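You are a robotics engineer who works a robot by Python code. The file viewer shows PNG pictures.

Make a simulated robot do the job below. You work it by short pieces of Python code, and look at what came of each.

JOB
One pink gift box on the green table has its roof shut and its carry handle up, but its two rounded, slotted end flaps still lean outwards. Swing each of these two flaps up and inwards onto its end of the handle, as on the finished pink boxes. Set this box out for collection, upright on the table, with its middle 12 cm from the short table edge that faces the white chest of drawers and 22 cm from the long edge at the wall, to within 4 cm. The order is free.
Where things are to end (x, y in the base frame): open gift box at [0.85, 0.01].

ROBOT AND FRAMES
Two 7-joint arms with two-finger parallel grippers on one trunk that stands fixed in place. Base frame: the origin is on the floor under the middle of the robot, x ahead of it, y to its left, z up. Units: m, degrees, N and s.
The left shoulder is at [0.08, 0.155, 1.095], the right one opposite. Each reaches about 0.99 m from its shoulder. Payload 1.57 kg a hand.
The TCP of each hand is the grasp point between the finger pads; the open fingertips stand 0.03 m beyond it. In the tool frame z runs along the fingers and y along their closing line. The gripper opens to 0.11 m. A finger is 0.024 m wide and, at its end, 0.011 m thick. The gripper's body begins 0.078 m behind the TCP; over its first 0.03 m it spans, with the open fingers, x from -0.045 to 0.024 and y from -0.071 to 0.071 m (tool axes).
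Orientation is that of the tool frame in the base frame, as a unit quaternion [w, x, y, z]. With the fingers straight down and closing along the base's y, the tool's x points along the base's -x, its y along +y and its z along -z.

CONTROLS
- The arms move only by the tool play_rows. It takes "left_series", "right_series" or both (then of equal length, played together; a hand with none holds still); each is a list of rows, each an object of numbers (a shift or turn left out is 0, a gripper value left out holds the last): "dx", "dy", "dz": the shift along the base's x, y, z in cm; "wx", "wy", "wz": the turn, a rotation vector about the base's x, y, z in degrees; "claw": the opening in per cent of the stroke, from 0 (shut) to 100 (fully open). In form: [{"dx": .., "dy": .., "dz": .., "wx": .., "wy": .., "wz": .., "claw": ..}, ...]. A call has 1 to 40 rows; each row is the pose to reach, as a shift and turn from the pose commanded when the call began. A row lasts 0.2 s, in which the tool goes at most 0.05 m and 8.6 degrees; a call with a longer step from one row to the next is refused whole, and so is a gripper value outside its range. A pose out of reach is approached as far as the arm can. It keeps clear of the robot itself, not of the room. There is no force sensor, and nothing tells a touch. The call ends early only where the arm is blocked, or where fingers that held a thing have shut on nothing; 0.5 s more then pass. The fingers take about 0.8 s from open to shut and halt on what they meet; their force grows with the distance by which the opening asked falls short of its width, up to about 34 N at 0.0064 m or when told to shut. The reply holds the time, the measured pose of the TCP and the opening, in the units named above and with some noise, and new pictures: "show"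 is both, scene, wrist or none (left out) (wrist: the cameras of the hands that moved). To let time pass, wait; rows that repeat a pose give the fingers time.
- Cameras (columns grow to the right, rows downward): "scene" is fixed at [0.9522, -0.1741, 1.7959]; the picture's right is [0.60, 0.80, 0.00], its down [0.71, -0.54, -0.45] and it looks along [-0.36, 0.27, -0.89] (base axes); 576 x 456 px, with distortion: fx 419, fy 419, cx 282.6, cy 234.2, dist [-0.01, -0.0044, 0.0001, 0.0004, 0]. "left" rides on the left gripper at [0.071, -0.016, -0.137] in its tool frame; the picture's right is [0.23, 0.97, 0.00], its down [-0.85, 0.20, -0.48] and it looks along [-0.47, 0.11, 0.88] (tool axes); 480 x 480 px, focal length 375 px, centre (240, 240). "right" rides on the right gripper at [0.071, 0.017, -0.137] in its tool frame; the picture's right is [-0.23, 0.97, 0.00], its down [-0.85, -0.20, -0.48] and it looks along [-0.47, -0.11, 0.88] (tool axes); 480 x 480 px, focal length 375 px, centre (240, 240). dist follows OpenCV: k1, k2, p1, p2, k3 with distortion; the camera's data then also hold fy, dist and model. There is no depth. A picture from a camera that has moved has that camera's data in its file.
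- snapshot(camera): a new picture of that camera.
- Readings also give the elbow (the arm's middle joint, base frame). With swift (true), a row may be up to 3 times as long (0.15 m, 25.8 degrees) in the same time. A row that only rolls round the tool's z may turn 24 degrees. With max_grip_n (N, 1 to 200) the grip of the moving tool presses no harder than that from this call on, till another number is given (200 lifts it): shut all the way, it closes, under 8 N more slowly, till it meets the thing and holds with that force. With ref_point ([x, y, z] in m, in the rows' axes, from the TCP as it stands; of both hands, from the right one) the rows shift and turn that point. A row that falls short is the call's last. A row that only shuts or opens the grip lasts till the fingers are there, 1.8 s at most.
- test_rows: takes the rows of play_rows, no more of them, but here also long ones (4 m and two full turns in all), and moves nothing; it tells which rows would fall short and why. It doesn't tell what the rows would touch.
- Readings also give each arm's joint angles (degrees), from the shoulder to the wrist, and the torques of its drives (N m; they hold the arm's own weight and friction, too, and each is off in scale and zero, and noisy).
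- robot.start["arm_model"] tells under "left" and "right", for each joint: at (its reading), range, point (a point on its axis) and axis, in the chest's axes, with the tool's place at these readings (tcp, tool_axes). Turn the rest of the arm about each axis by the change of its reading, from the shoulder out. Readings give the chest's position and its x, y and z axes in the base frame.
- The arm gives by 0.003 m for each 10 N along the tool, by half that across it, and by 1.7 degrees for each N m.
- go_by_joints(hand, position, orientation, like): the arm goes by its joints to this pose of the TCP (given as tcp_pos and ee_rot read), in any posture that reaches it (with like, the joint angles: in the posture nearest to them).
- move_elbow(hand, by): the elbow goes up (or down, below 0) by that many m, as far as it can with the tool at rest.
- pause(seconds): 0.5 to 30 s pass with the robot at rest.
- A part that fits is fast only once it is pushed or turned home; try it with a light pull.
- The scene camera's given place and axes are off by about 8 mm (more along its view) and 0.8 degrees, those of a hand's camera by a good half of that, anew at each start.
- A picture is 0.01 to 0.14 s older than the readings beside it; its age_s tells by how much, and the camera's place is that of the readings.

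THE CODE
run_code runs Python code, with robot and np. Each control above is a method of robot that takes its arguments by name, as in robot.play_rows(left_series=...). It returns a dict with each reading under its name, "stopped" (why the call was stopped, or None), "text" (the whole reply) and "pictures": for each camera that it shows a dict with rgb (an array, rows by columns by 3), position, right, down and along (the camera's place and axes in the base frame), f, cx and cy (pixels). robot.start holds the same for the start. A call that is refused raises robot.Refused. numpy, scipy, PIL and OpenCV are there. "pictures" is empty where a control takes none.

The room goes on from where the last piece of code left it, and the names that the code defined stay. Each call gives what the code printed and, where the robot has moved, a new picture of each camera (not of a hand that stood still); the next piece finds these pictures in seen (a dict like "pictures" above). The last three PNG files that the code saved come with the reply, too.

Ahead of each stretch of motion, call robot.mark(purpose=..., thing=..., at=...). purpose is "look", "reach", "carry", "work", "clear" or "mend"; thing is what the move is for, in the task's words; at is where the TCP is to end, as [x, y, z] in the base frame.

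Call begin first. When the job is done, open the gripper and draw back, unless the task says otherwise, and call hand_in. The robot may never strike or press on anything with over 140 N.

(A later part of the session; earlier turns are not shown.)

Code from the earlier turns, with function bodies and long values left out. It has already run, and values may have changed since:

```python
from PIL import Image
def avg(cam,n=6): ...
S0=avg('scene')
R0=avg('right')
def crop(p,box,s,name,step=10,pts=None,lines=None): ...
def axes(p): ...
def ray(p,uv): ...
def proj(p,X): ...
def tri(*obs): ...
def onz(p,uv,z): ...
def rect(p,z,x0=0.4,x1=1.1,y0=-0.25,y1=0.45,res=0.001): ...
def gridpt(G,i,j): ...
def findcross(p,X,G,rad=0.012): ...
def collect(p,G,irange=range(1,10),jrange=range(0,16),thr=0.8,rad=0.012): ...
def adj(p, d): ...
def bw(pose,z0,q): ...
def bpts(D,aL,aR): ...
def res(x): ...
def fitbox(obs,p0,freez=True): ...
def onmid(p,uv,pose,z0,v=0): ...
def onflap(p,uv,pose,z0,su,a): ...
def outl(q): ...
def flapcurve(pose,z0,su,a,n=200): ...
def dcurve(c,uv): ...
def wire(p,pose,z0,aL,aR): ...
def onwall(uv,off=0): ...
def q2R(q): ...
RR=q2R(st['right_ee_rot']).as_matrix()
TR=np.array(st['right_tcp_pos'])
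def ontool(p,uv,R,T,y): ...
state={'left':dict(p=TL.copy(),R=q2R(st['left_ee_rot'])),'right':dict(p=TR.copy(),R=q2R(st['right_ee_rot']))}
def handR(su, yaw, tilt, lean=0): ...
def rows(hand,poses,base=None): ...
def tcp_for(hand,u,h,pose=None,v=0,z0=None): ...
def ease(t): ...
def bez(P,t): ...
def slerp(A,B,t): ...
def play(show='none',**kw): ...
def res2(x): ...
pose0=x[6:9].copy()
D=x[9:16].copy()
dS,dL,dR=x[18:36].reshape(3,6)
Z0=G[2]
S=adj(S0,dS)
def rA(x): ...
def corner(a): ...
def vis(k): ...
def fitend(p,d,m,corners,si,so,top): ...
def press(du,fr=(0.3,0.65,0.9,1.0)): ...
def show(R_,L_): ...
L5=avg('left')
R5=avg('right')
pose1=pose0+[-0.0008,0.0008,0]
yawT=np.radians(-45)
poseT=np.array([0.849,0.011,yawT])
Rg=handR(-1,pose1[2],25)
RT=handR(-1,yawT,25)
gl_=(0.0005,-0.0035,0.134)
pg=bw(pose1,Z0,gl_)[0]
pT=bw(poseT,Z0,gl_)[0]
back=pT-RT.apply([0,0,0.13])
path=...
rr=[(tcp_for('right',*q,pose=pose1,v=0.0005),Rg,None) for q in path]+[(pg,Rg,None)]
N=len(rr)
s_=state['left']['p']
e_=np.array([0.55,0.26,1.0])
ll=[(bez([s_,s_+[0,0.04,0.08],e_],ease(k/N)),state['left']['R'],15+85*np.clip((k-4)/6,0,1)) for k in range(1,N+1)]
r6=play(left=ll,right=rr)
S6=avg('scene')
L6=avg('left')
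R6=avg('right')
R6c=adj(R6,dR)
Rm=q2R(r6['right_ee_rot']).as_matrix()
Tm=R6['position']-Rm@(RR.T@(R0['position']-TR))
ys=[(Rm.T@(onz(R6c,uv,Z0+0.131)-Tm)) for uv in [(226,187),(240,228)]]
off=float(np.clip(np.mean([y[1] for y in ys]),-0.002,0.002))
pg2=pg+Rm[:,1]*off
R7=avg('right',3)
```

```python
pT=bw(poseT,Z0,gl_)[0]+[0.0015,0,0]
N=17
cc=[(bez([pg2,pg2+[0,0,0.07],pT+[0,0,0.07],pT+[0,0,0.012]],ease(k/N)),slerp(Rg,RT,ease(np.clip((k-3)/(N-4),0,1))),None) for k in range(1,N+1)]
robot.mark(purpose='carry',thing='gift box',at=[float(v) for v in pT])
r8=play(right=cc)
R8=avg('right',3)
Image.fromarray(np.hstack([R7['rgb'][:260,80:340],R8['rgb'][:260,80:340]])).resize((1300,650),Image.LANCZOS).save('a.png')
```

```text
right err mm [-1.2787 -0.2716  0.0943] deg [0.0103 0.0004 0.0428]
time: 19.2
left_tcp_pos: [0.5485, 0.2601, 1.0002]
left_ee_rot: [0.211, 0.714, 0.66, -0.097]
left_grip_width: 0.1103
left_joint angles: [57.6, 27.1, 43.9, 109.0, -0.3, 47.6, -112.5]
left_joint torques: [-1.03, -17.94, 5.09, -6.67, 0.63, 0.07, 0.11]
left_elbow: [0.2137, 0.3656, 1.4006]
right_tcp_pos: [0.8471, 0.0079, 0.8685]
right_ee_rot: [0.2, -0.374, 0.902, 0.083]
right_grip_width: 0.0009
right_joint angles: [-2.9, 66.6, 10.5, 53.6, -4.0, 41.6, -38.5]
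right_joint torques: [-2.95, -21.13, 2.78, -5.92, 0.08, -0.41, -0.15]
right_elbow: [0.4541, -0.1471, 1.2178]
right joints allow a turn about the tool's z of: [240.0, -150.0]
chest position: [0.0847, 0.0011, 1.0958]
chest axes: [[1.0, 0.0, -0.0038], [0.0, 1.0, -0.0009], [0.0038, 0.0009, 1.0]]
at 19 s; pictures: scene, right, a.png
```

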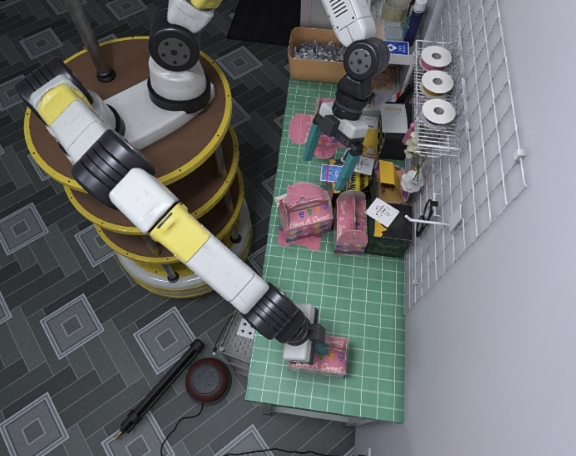

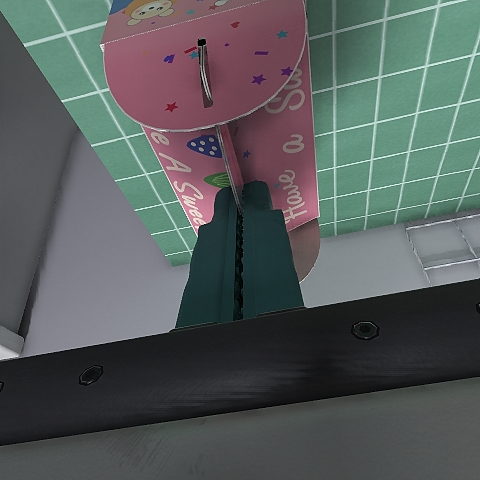

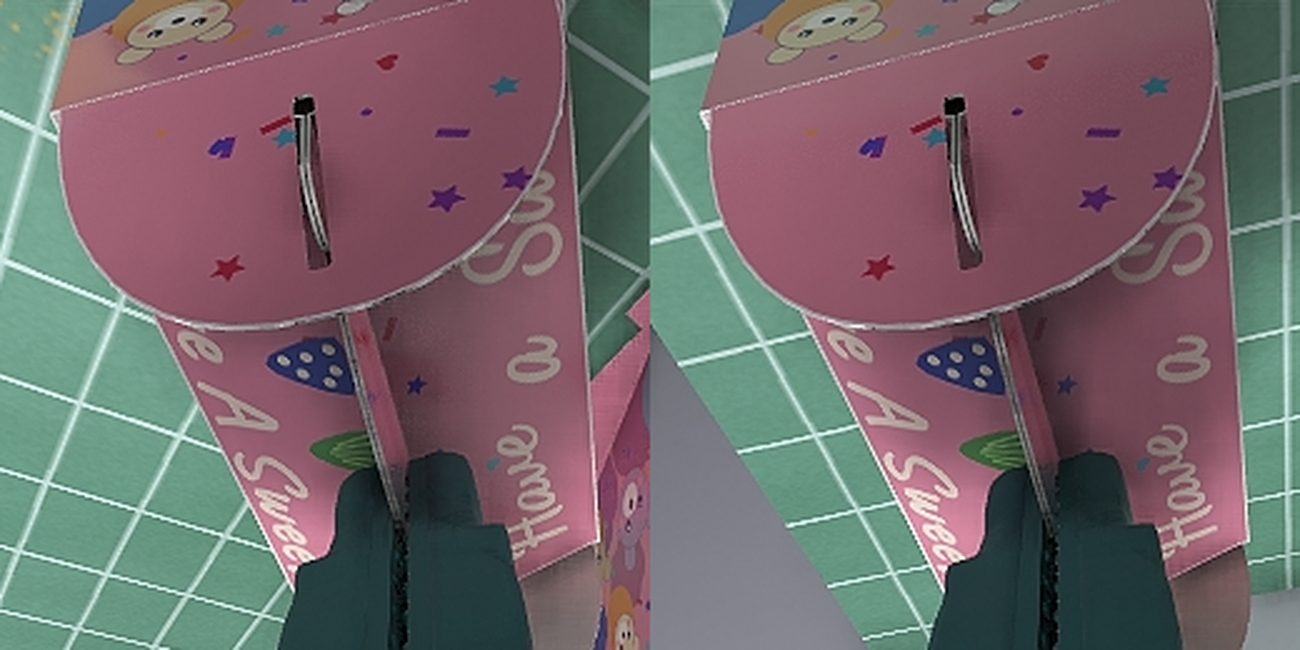

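```python
robot.mark(purpose='carry',thing='gift box',at=[float(v) for v in pT])
r9=play(right=[(pT+[0,0,dz],RT,None) for dz in (0.007,0.0025,0.0002)])
if r9['stopped'] is None:
    s_=state['right']['p'];e_=np.array([0.755,-0.085,0.99])
    robot.mark(purpose='clear',thing='gift box',at=[float(v) for v in e_])
    N=10
    cc=[(s_,RT,25)]+[(bez([s_,s_-RT.apply([0,0,0.11]),e_],ease(k/N)),RT,25+75*np.clip((k-1)/7,0,1)) for k in range(1,N+1)]
    r10=play(right=cc)
S10=avg('scene');R10=avg('right');L10=avg('left')
def allpts(pose): 
    b=bpts(D,-.12,-.12);return bw(pose,Z0,np.array(list(b.values())))
crop(S10,(270,315,370,395),10,'a.png',pts=proj(S,allpts(poseT)))
crop(R10,(180,140,310,290),7,'b.png',pts=proj(adj(R10,dR),allpts(poseT)))
Image.fromarray(np.hstack([S0['rgb'][90:300,260:460],S10['rgb'][90:300,260:460]])).resize((1400,735),Image.LANCZOS).save('c.png')
```

```text
right err mm [-2.5787 -1.2716  0.3943] deg [0.0103 0.0004 0.0428]
time: 20.0
left_tcp_pos: [0.5485, 0.26, 1.0001]
left_ee_rot: [0.211, 0.714, 0.66, -0.097]
left_grip_width: 0.1103
left_joint angles: [57.6, 27.1, 43.9, 109.0, -0.3, 47.6, -112.5]
left_joint torques: [-0.92, -17.92, 5.0, -6.45, 0.6, 0.05, 0.07]
left_elbow: [0.2137, 0.3656, 1.4006]
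right_tcp_pos: [0.8458, 0.0069, 0.857]
right_ee_rot: [0.2, -0.374, 0.902, 0.083]
right_grip_width: 0.0009
right_joint angles: [-2.6, 67.7, 10.5, 53.4, -4.0, 40.8, -38.8]
right_joint torques: [-2.78, -21.11, 2.39, -6.35, 0.05, -0.31, -0.14]
right_elbow: [0.4561, -0.1503, 1.2133]
right joints allow a turn about the tool's z of: [240.0, -150.0]
chest position: [0.0847, 0.0011, 1.0958]
chest axes: [[1.0, 0.0, -0.0038], [0.0, 1.0, -0.0009], [0.0038, 0.0009, 1.0]]
right err mm [-2.9 -0.7  0.4] deg [-0.1684 -0.3159 -0.2517]
time: 23.0
left_tcp_pos: [0.5485, 0.2597, 1.0002]
left_ee_rot: [0.211, 0.714, 0.66, -0.097]
left_grip_width: 0.1103
left_joint angles: [57.5, 27.2, 43.8, 108.9, -0.4, 47.6, -112.5]
left_joint torques: [-1.11, -18.37, 4.87, -6.26, 0.65, -0.06, 0.12]
left_elbow: [0.2137, 0.3656, 1.4006]
right_tcp_pos: [0.7521, -0.0857, 0.9904]
right_ee_rot: [0.202, -0.372, 0.902, 0.08]
right_grip_width: 0.1097
right_joint angles: [7.4, 40.9, 14.0, 83.0, -1.8, 38.5, -43.3]
right_joint torques: [-3.19, -16.75, 2.73, -6.07, 0.12, -0.1, -0.13]
right_elbow: [0.365, -0.225, 1.3586]
right joints allow a turn about the tool's z of: [250.0, -160.0]
chest position: [0.0842, 0.0007, 1.0958]
chest axes: [[1.0, 0.0, -0.0034], [0.0, 1.0, -0.0006], [0.0034, 0.0006, 1.0]]
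at 23 s; pictures: scene, right, a.png, b.png, c.png
```

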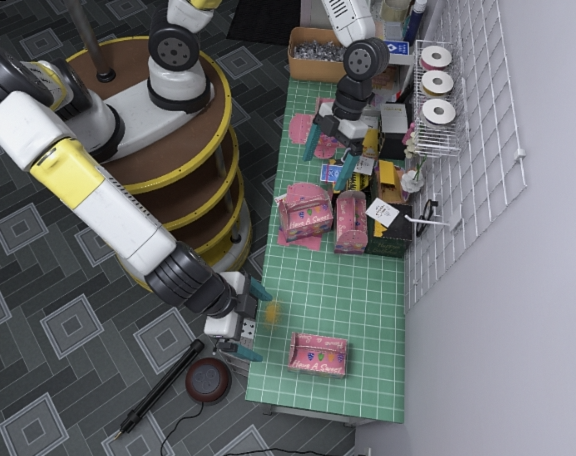

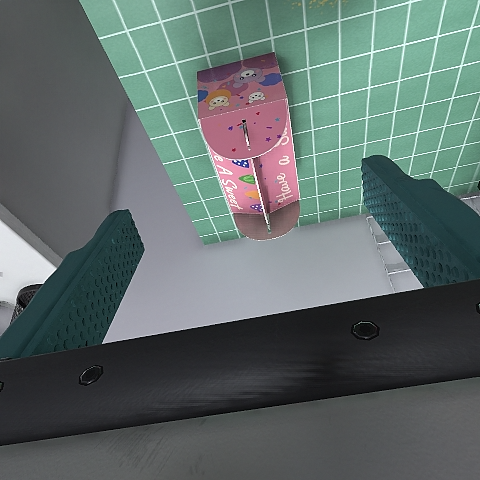

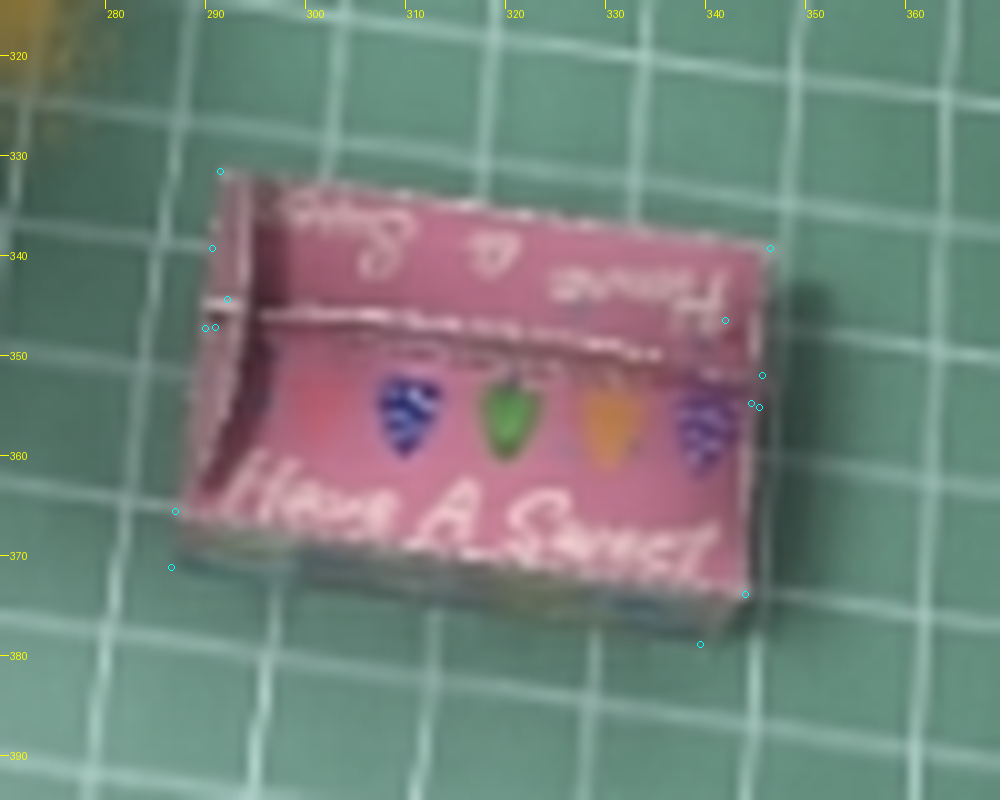

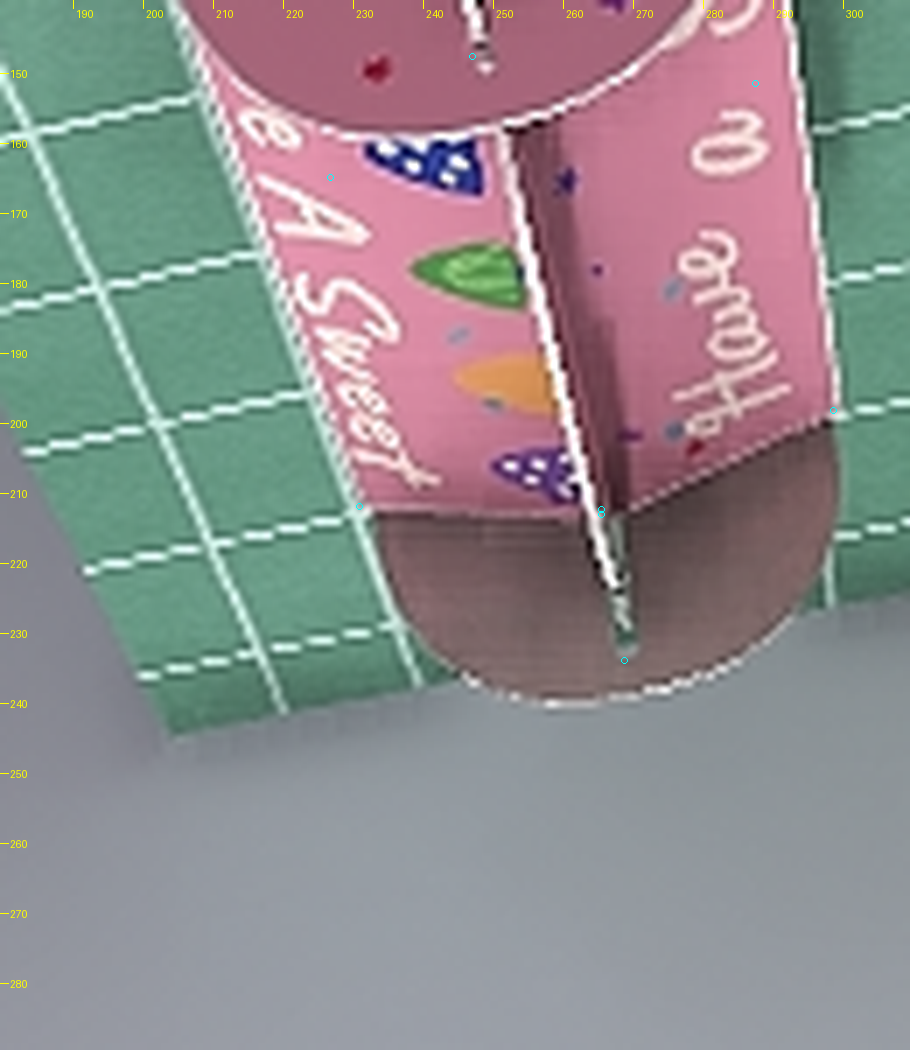

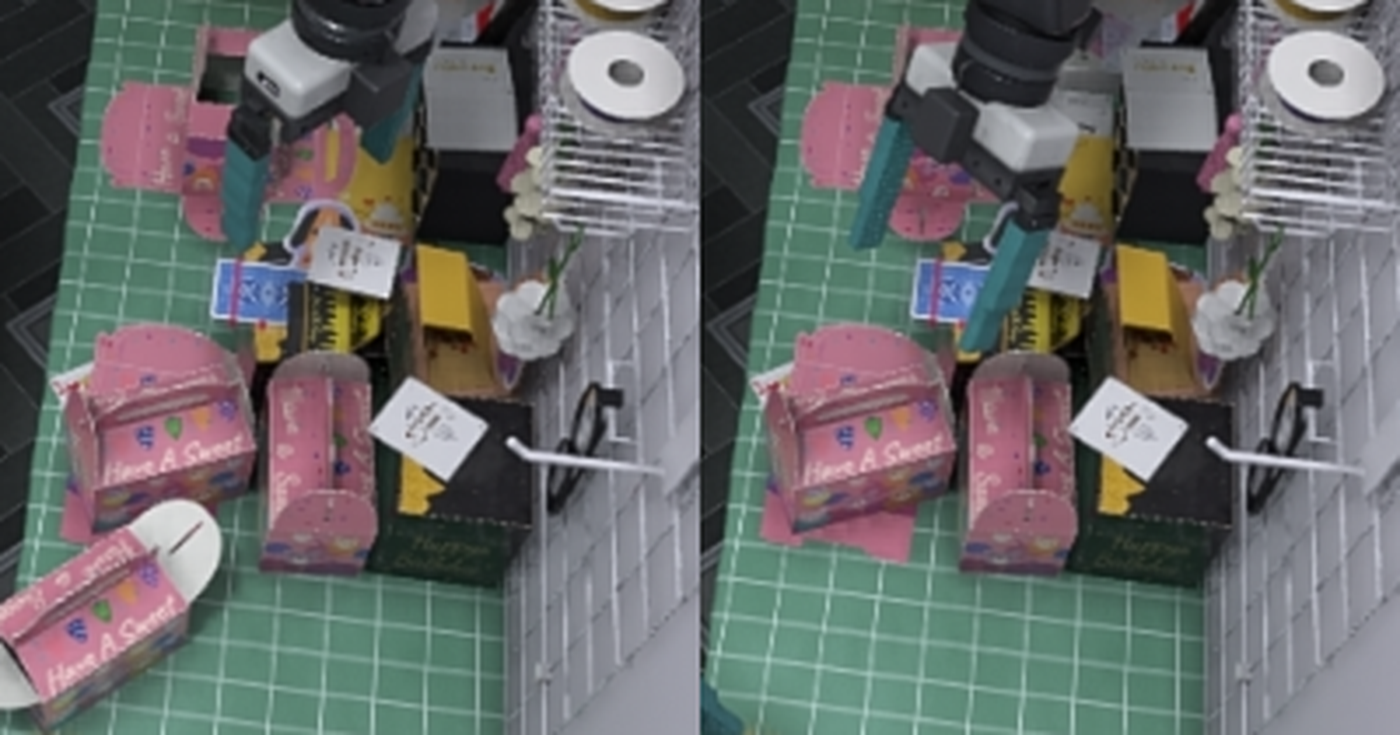

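```python
Rf=avg('right');Rfc=adj(Rf,dR)
c1=onz(S,(244.5,399.5),Z0);c2=onz(S,(403.3,422.7),Z0);c3=onz(S,(404,258),Z0)
e=(c2-c1)/np.linalg.norm(c2-c1);f=(c3-c2)/np.linalg.norm(c3-c2)
m=np.mean([onz(S,uv,Z0+D[2]) for uv in [(291.5,331.3),(346.5,339),(344.3,374),(287,365.5)]],0);m[2]=Z0
print('middle',m,'from short edge',abs(np.cross(m-c2,e)[2]),'from wall edge',abs(np.cross(m-c2,f)[2]))
a=np.radians(-6.5)
im=Image.new('RGB',(1430,1155));im.paste(crop(Rf,(185,42,315,252),5.5,None),(0,0));im.paste(crop(Rf,(185,42,315,252),5.5,None,lines=[wire(Rfc,poseT,Z0,a,a)[k] for k in (0,-1,-2)]),(715,0));im.save('a.png')
```

```text
middle [0.8486 0.0113 0.7224] from short edge 0.11773899706469024 from wall edge 0.21963008178351903
at 23 s; pictures: a.png
```

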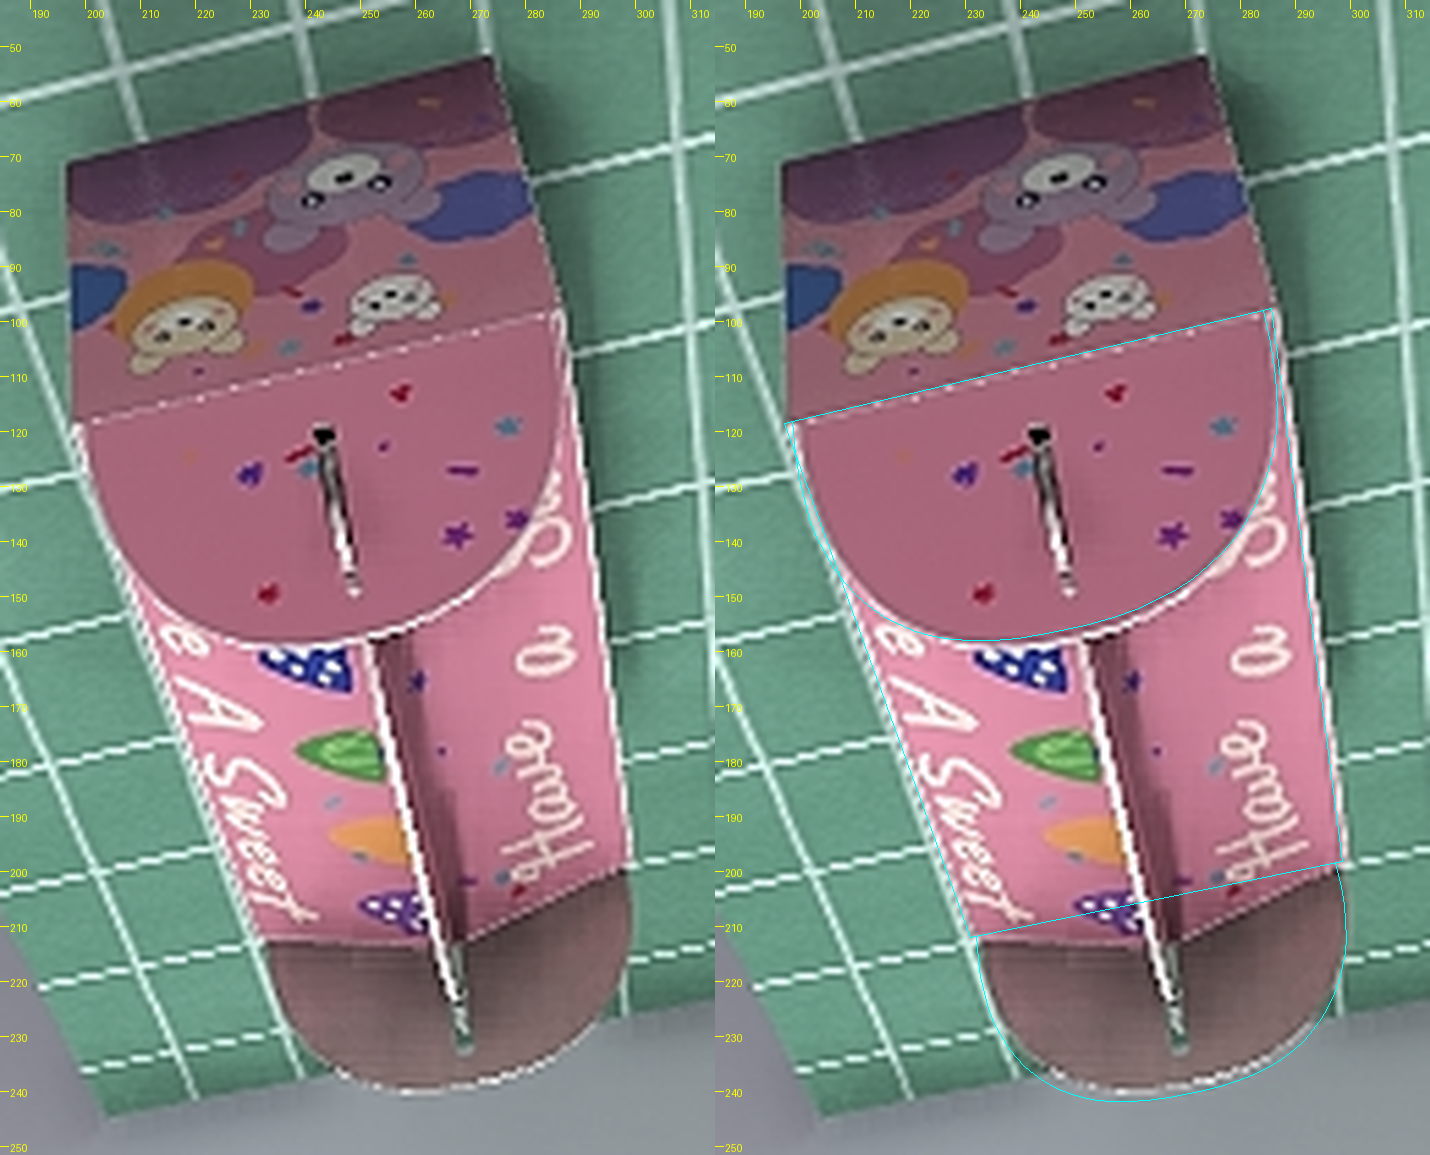

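Request:
hand_in()

```text
Handed in.
```

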